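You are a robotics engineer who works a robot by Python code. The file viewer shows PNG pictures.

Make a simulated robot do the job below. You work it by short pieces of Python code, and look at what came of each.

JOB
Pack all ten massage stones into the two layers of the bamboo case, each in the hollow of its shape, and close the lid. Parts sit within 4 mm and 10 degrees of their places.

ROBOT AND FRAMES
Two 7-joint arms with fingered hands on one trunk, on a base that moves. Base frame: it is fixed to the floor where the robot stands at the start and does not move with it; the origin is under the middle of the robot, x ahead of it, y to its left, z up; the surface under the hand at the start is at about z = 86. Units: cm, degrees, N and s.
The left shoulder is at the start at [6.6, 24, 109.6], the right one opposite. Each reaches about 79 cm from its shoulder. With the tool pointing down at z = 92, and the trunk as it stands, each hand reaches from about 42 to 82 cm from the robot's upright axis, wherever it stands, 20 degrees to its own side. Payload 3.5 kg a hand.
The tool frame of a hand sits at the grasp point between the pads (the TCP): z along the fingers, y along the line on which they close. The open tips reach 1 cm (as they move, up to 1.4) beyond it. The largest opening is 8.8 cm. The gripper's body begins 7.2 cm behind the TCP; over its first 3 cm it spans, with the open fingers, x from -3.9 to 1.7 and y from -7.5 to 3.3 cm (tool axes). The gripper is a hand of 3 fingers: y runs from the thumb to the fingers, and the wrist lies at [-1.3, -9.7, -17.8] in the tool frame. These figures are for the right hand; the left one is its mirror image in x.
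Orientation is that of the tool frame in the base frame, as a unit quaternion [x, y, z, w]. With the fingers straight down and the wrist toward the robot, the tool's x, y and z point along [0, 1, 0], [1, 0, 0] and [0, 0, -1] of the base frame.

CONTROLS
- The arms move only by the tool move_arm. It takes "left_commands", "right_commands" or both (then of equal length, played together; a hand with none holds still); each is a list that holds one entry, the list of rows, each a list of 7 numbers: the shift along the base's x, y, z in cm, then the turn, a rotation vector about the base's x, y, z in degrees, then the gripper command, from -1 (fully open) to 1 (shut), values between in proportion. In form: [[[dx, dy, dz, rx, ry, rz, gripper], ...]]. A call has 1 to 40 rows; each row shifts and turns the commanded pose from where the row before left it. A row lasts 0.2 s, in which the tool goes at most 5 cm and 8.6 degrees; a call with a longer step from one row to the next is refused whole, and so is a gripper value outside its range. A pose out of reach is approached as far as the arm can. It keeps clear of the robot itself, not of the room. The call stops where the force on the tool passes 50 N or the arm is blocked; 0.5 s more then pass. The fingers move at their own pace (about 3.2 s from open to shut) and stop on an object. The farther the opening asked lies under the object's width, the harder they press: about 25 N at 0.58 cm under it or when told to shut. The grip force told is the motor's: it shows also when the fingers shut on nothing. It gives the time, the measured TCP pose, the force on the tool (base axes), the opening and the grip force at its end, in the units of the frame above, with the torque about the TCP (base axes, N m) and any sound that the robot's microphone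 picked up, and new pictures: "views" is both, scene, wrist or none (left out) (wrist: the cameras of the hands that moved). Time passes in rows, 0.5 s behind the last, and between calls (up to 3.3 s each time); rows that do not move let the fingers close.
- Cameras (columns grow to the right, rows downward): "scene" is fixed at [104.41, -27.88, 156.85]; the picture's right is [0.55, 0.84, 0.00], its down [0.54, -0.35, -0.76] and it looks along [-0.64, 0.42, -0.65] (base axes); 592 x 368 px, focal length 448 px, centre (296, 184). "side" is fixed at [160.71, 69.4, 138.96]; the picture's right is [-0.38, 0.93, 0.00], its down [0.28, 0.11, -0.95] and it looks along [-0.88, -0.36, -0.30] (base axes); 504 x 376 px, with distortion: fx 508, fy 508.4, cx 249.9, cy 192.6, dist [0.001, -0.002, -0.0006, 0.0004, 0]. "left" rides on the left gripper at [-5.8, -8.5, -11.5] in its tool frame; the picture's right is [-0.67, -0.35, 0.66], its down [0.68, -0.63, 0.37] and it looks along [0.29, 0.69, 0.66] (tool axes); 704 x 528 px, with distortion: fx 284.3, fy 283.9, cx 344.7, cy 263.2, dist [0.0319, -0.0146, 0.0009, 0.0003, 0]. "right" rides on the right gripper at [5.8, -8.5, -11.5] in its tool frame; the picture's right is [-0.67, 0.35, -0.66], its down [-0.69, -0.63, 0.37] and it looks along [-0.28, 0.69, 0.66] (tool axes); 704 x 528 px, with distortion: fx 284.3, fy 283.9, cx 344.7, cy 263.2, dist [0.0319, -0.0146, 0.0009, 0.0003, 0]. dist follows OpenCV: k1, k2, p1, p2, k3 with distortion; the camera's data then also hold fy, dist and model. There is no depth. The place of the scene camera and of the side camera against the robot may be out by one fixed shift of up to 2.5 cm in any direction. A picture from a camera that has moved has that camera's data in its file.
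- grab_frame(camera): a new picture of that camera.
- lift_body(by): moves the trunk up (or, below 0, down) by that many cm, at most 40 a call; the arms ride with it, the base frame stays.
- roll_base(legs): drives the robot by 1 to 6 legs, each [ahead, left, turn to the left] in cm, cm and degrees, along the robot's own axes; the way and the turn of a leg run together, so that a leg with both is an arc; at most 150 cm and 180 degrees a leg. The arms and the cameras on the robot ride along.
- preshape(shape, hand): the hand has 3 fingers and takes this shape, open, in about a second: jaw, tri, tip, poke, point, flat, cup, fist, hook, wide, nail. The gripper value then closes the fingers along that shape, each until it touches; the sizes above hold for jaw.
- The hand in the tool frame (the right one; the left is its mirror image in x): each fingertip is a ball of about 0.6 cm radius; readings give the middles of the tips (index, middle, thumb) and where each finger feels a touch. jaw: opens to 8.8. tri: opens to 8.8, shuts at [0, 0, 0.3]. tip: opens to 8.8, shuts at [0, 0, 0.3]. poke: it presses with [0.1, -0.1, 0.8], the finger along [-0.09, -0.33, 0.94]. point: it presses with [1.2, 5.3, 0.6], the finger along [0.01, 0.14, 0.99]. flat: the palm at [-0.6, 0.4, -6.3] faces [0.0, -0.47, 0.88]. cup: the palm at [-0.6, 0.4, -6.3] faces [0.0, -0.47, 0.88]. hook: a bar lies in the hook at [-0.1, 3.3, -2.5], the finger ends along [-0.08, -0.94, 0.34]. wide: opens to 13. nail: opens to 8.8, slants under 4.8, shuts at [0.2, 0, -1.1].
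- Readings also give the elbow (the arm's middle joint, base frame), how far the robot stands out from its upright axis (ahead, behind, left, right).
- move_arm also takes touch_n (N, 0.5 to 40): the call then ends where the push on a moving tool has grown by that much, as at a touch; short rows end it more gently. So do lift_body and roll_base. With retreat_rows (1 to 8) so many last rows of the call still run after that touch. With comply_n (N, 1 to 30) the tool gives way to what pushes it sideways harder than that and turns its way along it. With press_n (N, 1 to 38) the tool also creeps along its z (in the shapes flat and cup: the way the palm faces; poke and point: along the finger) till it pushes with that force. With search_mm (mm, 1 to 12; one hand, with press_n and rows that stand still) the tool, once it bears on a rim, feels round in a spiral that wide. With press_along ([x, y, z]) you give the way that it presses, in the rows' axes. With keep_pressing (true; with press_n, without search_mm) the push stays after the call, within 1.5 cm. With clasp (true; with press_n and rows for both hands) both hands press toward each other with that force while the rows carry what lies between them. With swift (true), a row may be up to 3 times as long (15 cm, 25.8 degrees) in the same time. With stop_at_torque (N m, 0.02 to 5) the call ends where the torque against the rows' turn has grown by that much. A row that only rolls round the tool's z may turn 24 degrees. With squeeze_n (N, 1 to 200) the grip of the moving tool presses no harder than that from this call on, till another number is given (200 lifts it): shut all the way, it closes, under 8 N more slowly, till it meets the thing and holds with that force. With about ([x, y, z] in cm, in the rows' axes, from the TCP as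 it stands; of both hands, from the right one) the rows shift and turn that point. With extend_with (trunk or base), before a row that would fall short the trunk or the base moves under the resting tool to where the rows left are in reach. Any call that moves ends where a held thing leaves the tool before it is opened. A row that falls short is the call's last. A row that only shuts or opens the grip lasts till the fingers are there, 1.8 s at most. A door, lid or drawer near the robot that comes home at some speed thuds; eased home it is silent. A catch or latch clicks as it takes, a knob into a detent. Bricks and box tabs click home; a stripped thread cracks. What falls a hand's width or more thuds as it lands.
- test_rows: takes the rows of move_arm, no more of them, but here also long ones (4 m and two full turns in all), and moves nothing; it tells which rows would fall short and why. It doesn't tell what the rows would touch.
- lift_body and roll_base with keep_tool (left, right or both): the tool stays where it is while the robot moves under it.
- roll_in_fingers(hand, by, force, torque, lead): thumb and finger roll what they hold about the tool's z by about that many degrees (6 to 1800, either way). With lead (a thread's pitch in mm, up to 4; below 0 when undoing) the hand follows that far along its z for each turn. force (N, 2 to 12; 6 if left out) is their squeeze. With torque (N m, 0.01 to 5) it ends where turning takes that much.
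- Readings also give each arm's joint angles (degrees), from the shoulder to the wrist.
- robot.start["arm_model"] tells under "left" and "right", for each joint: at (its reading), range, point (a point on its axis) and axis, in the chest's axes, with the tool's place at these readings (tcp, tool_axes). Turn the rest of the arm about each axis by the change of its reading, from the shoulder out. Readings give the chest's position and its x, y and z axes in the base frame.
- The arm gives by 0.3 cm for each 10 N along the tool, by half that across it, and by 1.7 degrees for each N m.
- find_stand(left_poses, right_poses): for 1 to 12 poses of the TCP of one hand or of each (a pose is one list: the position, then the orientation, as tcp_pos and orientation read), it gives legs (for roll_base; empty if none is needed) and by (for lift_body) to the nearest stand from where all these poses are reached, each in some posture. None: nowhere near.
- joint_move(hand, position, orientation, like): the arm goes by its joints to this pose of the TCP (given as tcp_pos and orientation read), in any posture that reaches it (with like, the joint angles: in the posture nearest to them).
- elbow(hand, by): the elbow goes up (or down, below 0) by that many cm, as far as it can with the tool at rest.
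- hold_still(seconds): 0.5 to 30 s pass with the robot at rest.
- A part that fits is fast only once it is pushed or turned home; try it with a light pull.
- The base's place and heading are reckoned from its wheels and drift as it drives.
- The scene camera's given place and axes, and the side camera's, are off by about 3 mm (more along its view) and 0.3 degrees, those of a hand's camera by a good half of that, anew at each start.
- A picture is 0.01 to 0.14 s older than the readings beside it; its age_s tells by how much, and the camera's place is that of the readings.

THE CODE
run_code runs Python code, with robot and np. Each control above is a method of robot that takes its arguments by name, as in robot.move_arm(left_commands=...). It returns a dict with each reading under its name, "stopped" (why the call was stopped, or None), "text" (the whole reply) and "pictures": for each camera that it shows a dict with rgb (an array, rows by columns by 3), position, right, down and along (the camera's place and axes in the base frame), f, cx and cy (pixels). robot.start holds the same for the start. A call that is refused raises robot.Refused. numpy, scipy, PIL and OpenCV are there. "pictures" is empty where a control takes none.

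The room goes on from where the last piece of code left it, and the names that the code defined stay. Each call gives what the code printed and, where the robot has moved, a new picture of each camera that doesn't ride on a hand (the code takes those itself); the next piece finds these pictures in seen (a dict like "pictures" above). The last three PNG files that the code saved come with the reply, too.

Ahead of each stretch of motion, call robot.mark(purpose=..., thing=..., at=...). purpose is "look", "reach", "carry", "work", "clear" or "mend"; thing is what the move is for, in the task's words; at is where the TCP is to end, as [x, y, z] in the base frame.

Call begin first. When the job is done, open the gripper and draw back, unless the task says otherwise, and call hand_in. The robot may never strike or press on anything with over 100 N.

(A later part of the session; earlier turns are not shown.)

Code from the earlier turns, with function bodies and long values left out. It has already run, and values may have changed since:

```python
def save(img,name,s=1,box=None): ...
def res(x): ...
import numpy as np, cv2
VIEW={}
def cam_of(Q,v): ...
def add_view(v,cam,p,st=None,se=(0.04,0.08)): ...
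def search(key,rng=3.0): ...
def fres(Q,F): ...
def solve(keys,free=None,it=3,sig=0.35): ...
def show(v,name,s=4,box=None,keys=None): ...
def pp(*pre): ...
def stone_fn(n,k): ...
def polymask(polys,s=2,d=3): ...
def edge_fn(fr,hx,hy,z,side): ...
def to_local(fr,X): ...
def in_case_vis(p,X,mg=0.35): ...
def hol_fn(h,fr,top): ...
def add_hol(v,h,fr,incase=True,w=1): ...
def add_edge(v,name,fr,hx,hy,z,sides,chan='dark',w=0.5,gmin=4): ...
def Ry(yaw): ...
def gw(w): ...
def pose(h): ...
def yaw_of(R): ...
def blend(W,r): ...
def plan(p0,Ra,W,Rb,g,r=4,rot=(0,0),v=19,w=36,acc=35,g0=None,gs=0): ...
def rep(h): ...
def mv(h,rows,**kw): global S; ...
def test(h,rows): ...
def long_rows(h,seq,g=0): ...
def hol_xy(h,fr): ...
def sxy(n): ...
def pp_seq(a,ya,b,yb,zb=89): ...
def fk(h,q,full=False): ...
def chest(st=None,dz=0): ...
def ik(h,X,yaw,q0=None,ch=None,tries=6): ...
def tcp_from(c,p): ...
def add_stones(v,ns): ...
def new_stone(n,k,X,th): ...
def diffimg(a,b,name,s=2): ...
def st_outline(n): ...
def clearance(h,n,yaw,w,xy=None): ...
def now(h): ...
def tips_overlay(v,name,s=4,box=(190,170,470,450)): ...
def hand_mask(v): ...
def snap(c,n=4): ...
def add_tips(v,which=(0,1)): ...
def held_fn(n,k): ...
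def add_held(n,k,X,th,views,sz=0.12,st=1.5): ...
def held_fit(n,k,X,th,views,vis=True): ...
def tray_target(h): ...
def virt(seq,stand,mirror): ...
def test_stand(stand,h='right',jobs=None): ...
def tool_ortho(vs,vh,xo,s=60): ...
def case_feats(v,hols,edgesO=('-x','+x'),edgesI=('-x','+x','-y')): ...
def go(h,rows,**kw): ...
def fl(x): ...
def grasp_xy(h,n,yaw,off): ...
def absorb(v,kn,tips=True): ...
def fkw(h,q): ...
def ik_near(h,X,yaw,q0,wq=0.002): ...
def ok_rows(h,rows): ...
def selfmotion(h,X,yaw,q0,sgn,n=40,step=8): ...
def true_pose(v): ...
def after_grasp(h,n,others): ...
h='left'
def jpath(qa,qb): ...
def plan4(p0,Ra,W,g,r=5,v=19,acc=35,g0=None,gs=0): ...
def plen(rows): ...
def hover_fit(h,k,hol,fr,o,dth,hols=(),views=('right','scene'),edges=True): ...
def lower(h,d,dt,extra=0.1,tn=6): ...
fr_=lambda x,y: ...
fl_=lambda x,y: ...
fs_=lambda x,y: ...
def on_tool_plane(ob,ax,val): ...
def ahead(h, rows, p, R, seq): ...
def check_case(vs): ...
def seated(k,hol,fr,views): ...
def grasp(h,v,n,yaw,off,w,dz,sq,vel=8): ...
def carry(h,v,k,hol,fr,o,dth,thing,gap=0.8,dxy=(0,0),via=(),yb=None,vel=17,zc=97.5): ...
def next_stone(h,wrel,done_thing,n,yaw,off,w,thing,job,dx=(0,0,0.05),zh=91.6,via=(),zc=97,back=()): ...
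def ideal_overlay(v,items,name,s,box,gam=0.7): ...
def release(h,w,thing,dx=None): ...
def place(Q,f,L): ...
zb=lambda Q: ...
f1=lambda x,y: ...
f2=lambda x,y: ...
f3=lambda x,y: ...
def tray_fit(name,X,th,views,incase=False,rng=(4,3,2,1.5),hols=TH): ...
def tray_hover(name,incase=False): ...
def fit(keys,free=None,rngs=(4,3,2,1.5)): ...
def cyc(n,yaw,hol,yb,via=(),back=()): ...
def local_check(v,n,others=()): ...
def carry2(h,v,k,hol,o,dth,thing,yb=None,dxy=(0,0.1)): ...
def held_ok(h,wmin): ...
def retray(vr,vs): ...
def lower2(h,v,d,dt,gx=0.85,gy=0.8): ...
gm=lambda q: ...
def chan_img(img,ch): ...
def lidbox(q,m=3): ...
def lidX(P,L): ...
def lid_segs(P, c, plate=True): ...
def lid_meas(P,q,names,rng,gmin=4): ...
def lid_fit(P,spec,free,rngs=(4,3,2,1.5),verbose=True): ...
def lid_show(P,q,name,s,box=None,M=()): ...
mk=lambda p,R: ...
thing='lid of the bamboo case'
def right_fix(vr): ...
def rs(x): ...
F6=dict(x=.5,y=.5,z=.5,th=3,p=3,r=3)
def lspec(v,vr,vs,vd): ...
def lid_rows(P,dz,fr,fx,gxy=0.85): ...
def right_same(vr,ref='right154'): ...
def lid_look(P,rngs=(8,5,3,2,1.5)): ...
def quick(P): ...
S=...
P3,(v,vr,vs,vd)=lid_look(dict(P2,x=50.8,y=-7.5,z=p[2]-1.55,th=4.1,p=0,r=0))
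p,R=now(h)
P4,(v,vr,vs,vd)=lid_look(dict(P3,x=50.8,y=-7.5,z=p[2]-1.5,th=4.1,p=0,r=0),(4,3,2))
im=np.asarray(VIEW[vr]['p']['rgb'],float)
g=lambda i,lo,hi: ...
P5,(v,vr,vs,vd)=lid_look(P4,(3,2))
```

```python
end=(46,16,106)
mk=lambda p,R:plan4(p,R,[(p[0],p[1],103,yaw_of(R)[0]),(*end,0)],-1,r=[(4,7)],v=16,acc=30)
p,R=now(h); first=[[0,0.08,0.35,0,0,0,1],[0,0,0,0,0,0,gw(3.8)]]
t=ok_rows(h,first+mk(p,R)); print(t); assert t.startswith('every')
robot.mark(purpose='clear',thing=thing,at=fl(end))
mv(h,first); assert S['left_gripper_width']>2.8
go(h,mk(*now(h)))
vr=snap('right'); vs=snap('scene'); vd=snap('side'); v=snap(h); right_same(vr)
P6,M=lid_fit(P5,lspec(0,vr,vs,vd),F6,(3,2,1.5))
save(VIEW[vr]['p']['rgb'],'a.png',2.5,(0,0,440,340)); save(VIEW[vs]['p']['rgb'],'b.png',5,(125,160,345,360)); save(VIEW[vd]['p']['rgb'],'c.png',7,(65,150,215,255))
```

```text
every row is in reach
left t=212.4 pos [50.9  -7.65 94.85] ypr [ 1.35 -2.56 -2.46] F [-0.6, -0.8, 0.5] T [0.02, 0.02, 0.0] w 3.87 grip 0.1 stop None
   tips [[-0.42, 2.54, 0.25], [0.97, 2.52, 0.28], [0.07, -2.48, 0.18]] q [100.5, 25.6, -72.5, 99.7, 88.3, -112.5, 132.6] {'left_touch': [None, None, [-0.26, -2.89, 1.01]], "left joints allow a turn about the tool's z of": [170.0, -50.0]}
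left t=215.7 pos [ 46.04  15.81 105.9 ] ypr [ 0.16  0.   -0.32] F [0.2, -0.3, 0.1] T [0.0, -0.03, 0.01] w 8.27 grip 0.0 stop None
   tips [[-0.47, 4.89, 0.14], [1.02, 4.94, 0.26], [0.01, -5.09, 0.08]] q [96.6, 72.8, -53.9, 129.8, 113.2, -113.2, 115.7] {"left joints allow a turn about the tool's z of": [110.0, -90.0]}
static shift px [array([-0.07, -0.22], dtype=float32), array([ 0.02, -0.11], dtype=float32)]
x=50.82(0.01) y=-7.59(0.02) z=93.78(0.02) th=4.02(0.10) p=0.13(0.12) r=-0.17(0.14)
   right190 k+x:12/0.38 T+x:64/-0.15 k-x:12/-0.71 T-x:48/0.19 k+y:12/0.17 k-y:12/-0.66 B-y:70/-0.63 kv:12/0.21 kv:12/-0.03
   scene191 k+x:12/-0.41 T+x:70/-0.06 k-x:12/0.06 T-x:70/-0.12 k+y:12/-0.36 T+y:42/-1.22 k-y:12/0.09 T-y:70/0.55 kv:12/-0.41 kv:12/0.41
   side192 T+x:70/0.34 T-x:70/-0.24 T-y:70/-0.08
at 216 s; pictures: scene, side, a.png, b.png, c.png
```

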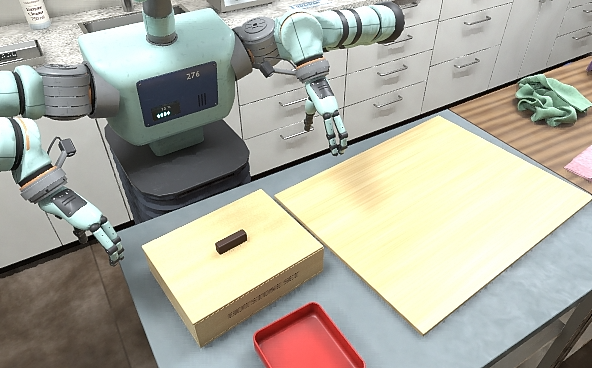

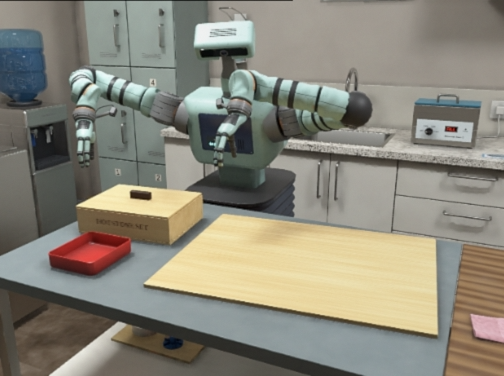

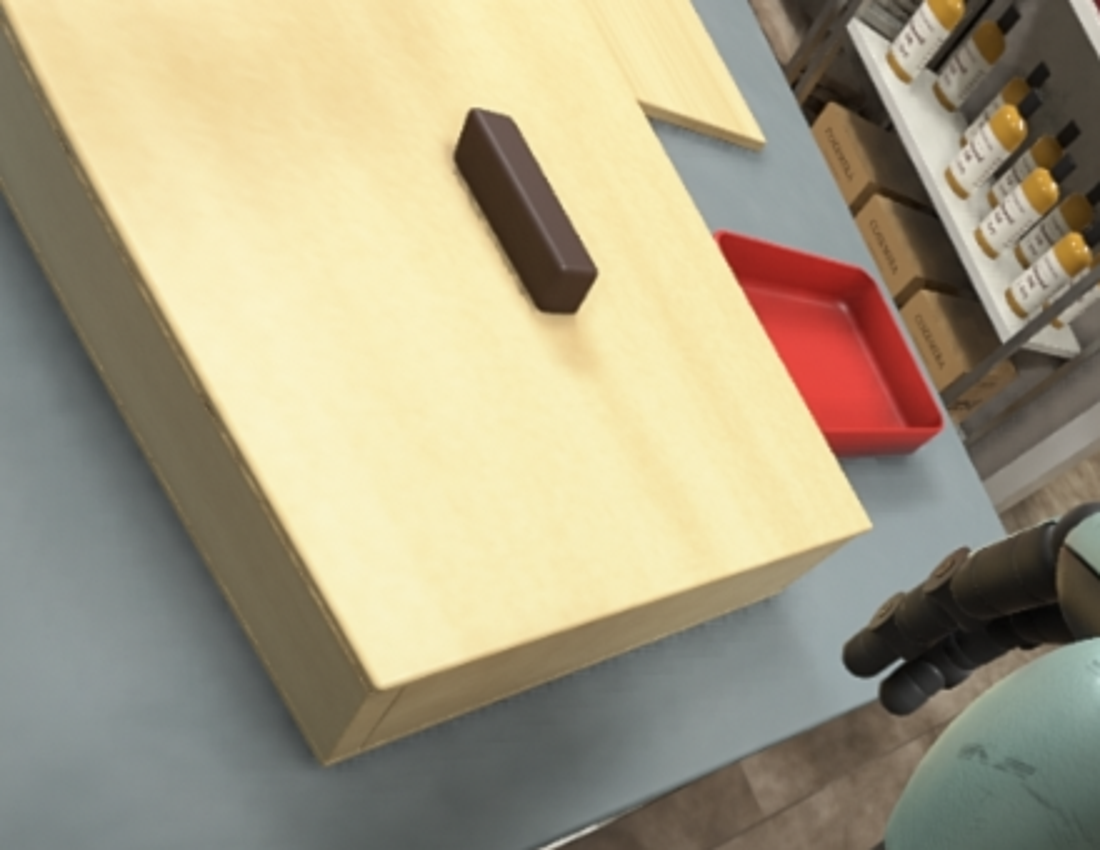

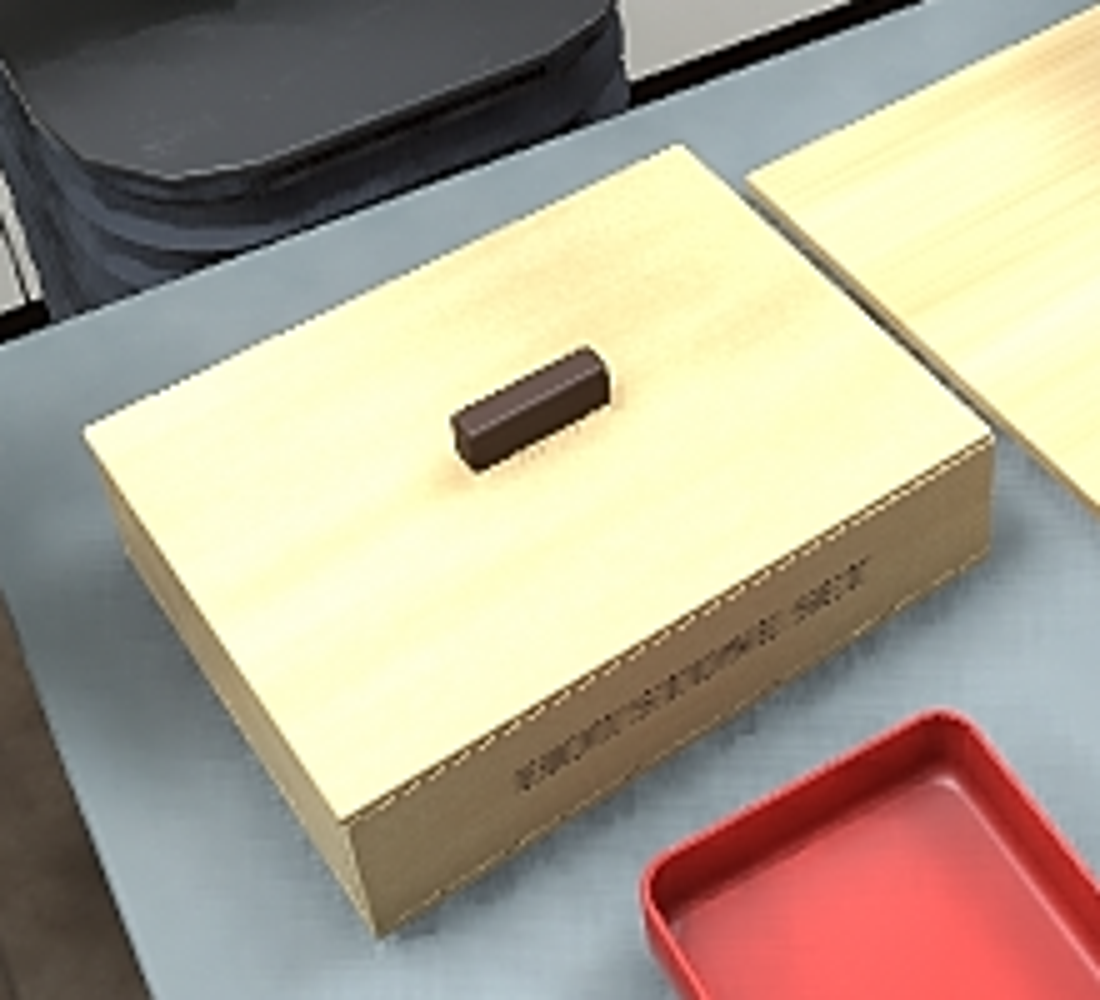

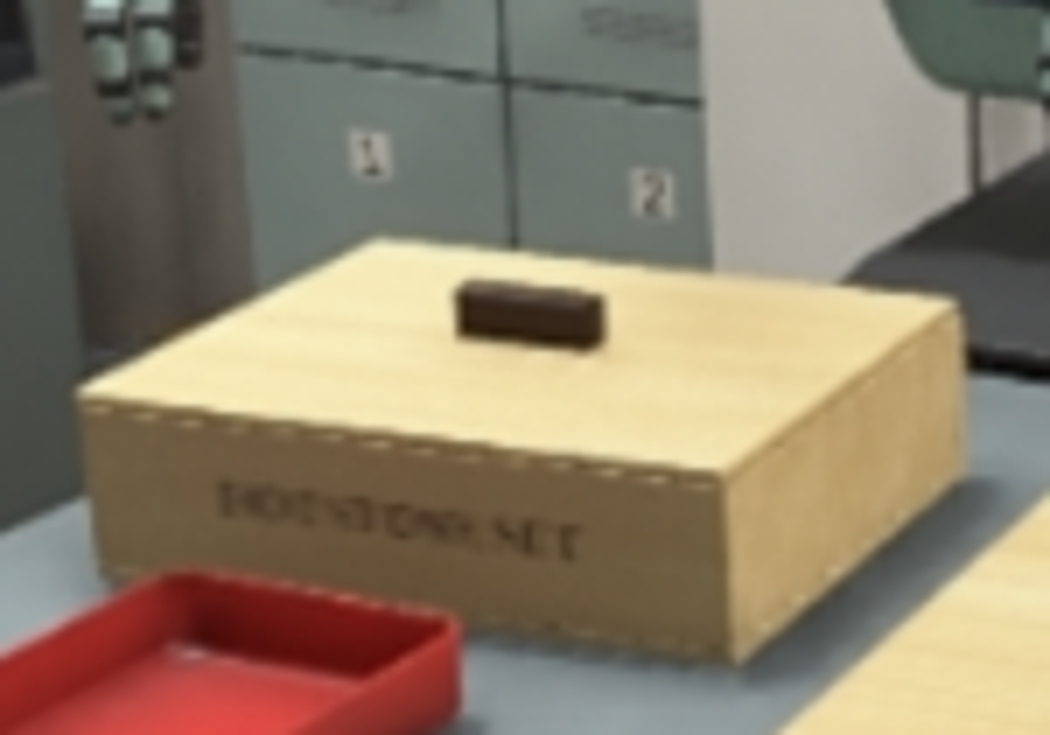

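```python
for q0,q1,nm in [('scene0',vs,'a'),('side0',vd,'b')]:
    A,B=[np.asarray(VIEW[q]['p']['rgb'],float) for q in(q0,q1)]; B=B*np.median(A/(B+1e-3))
    save(np.vstack([np.clip(A,0,255),np.clip(np.abs(A-B)*3,0,255)]),nm+'.png',1.5)
```

```text
at 216 s; pictures: a.png, b.png
```

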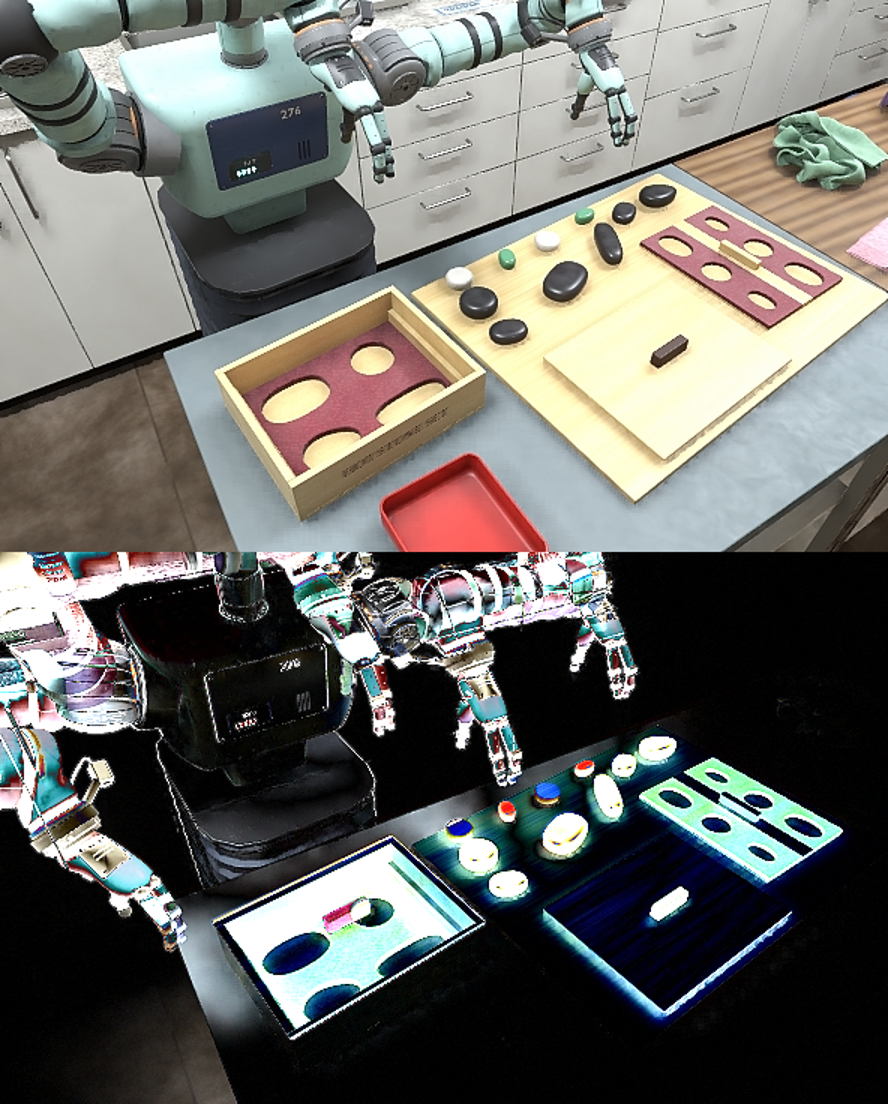

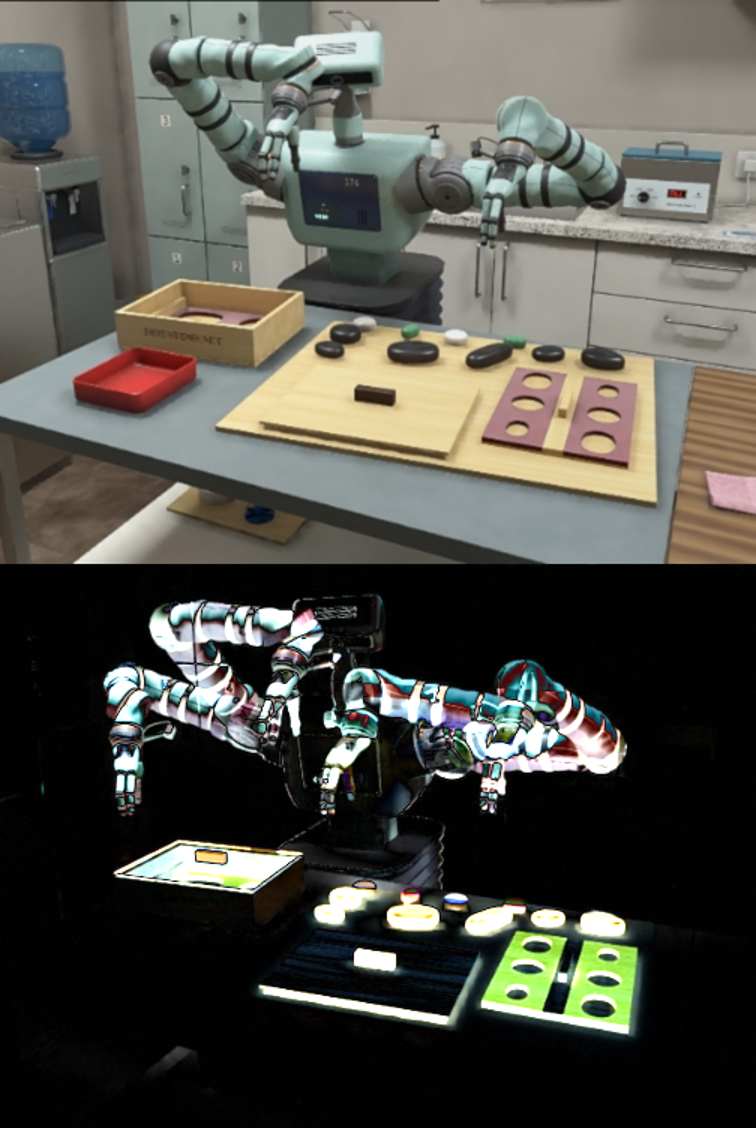

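Request:
hand_in()

```text
Handed in.
```

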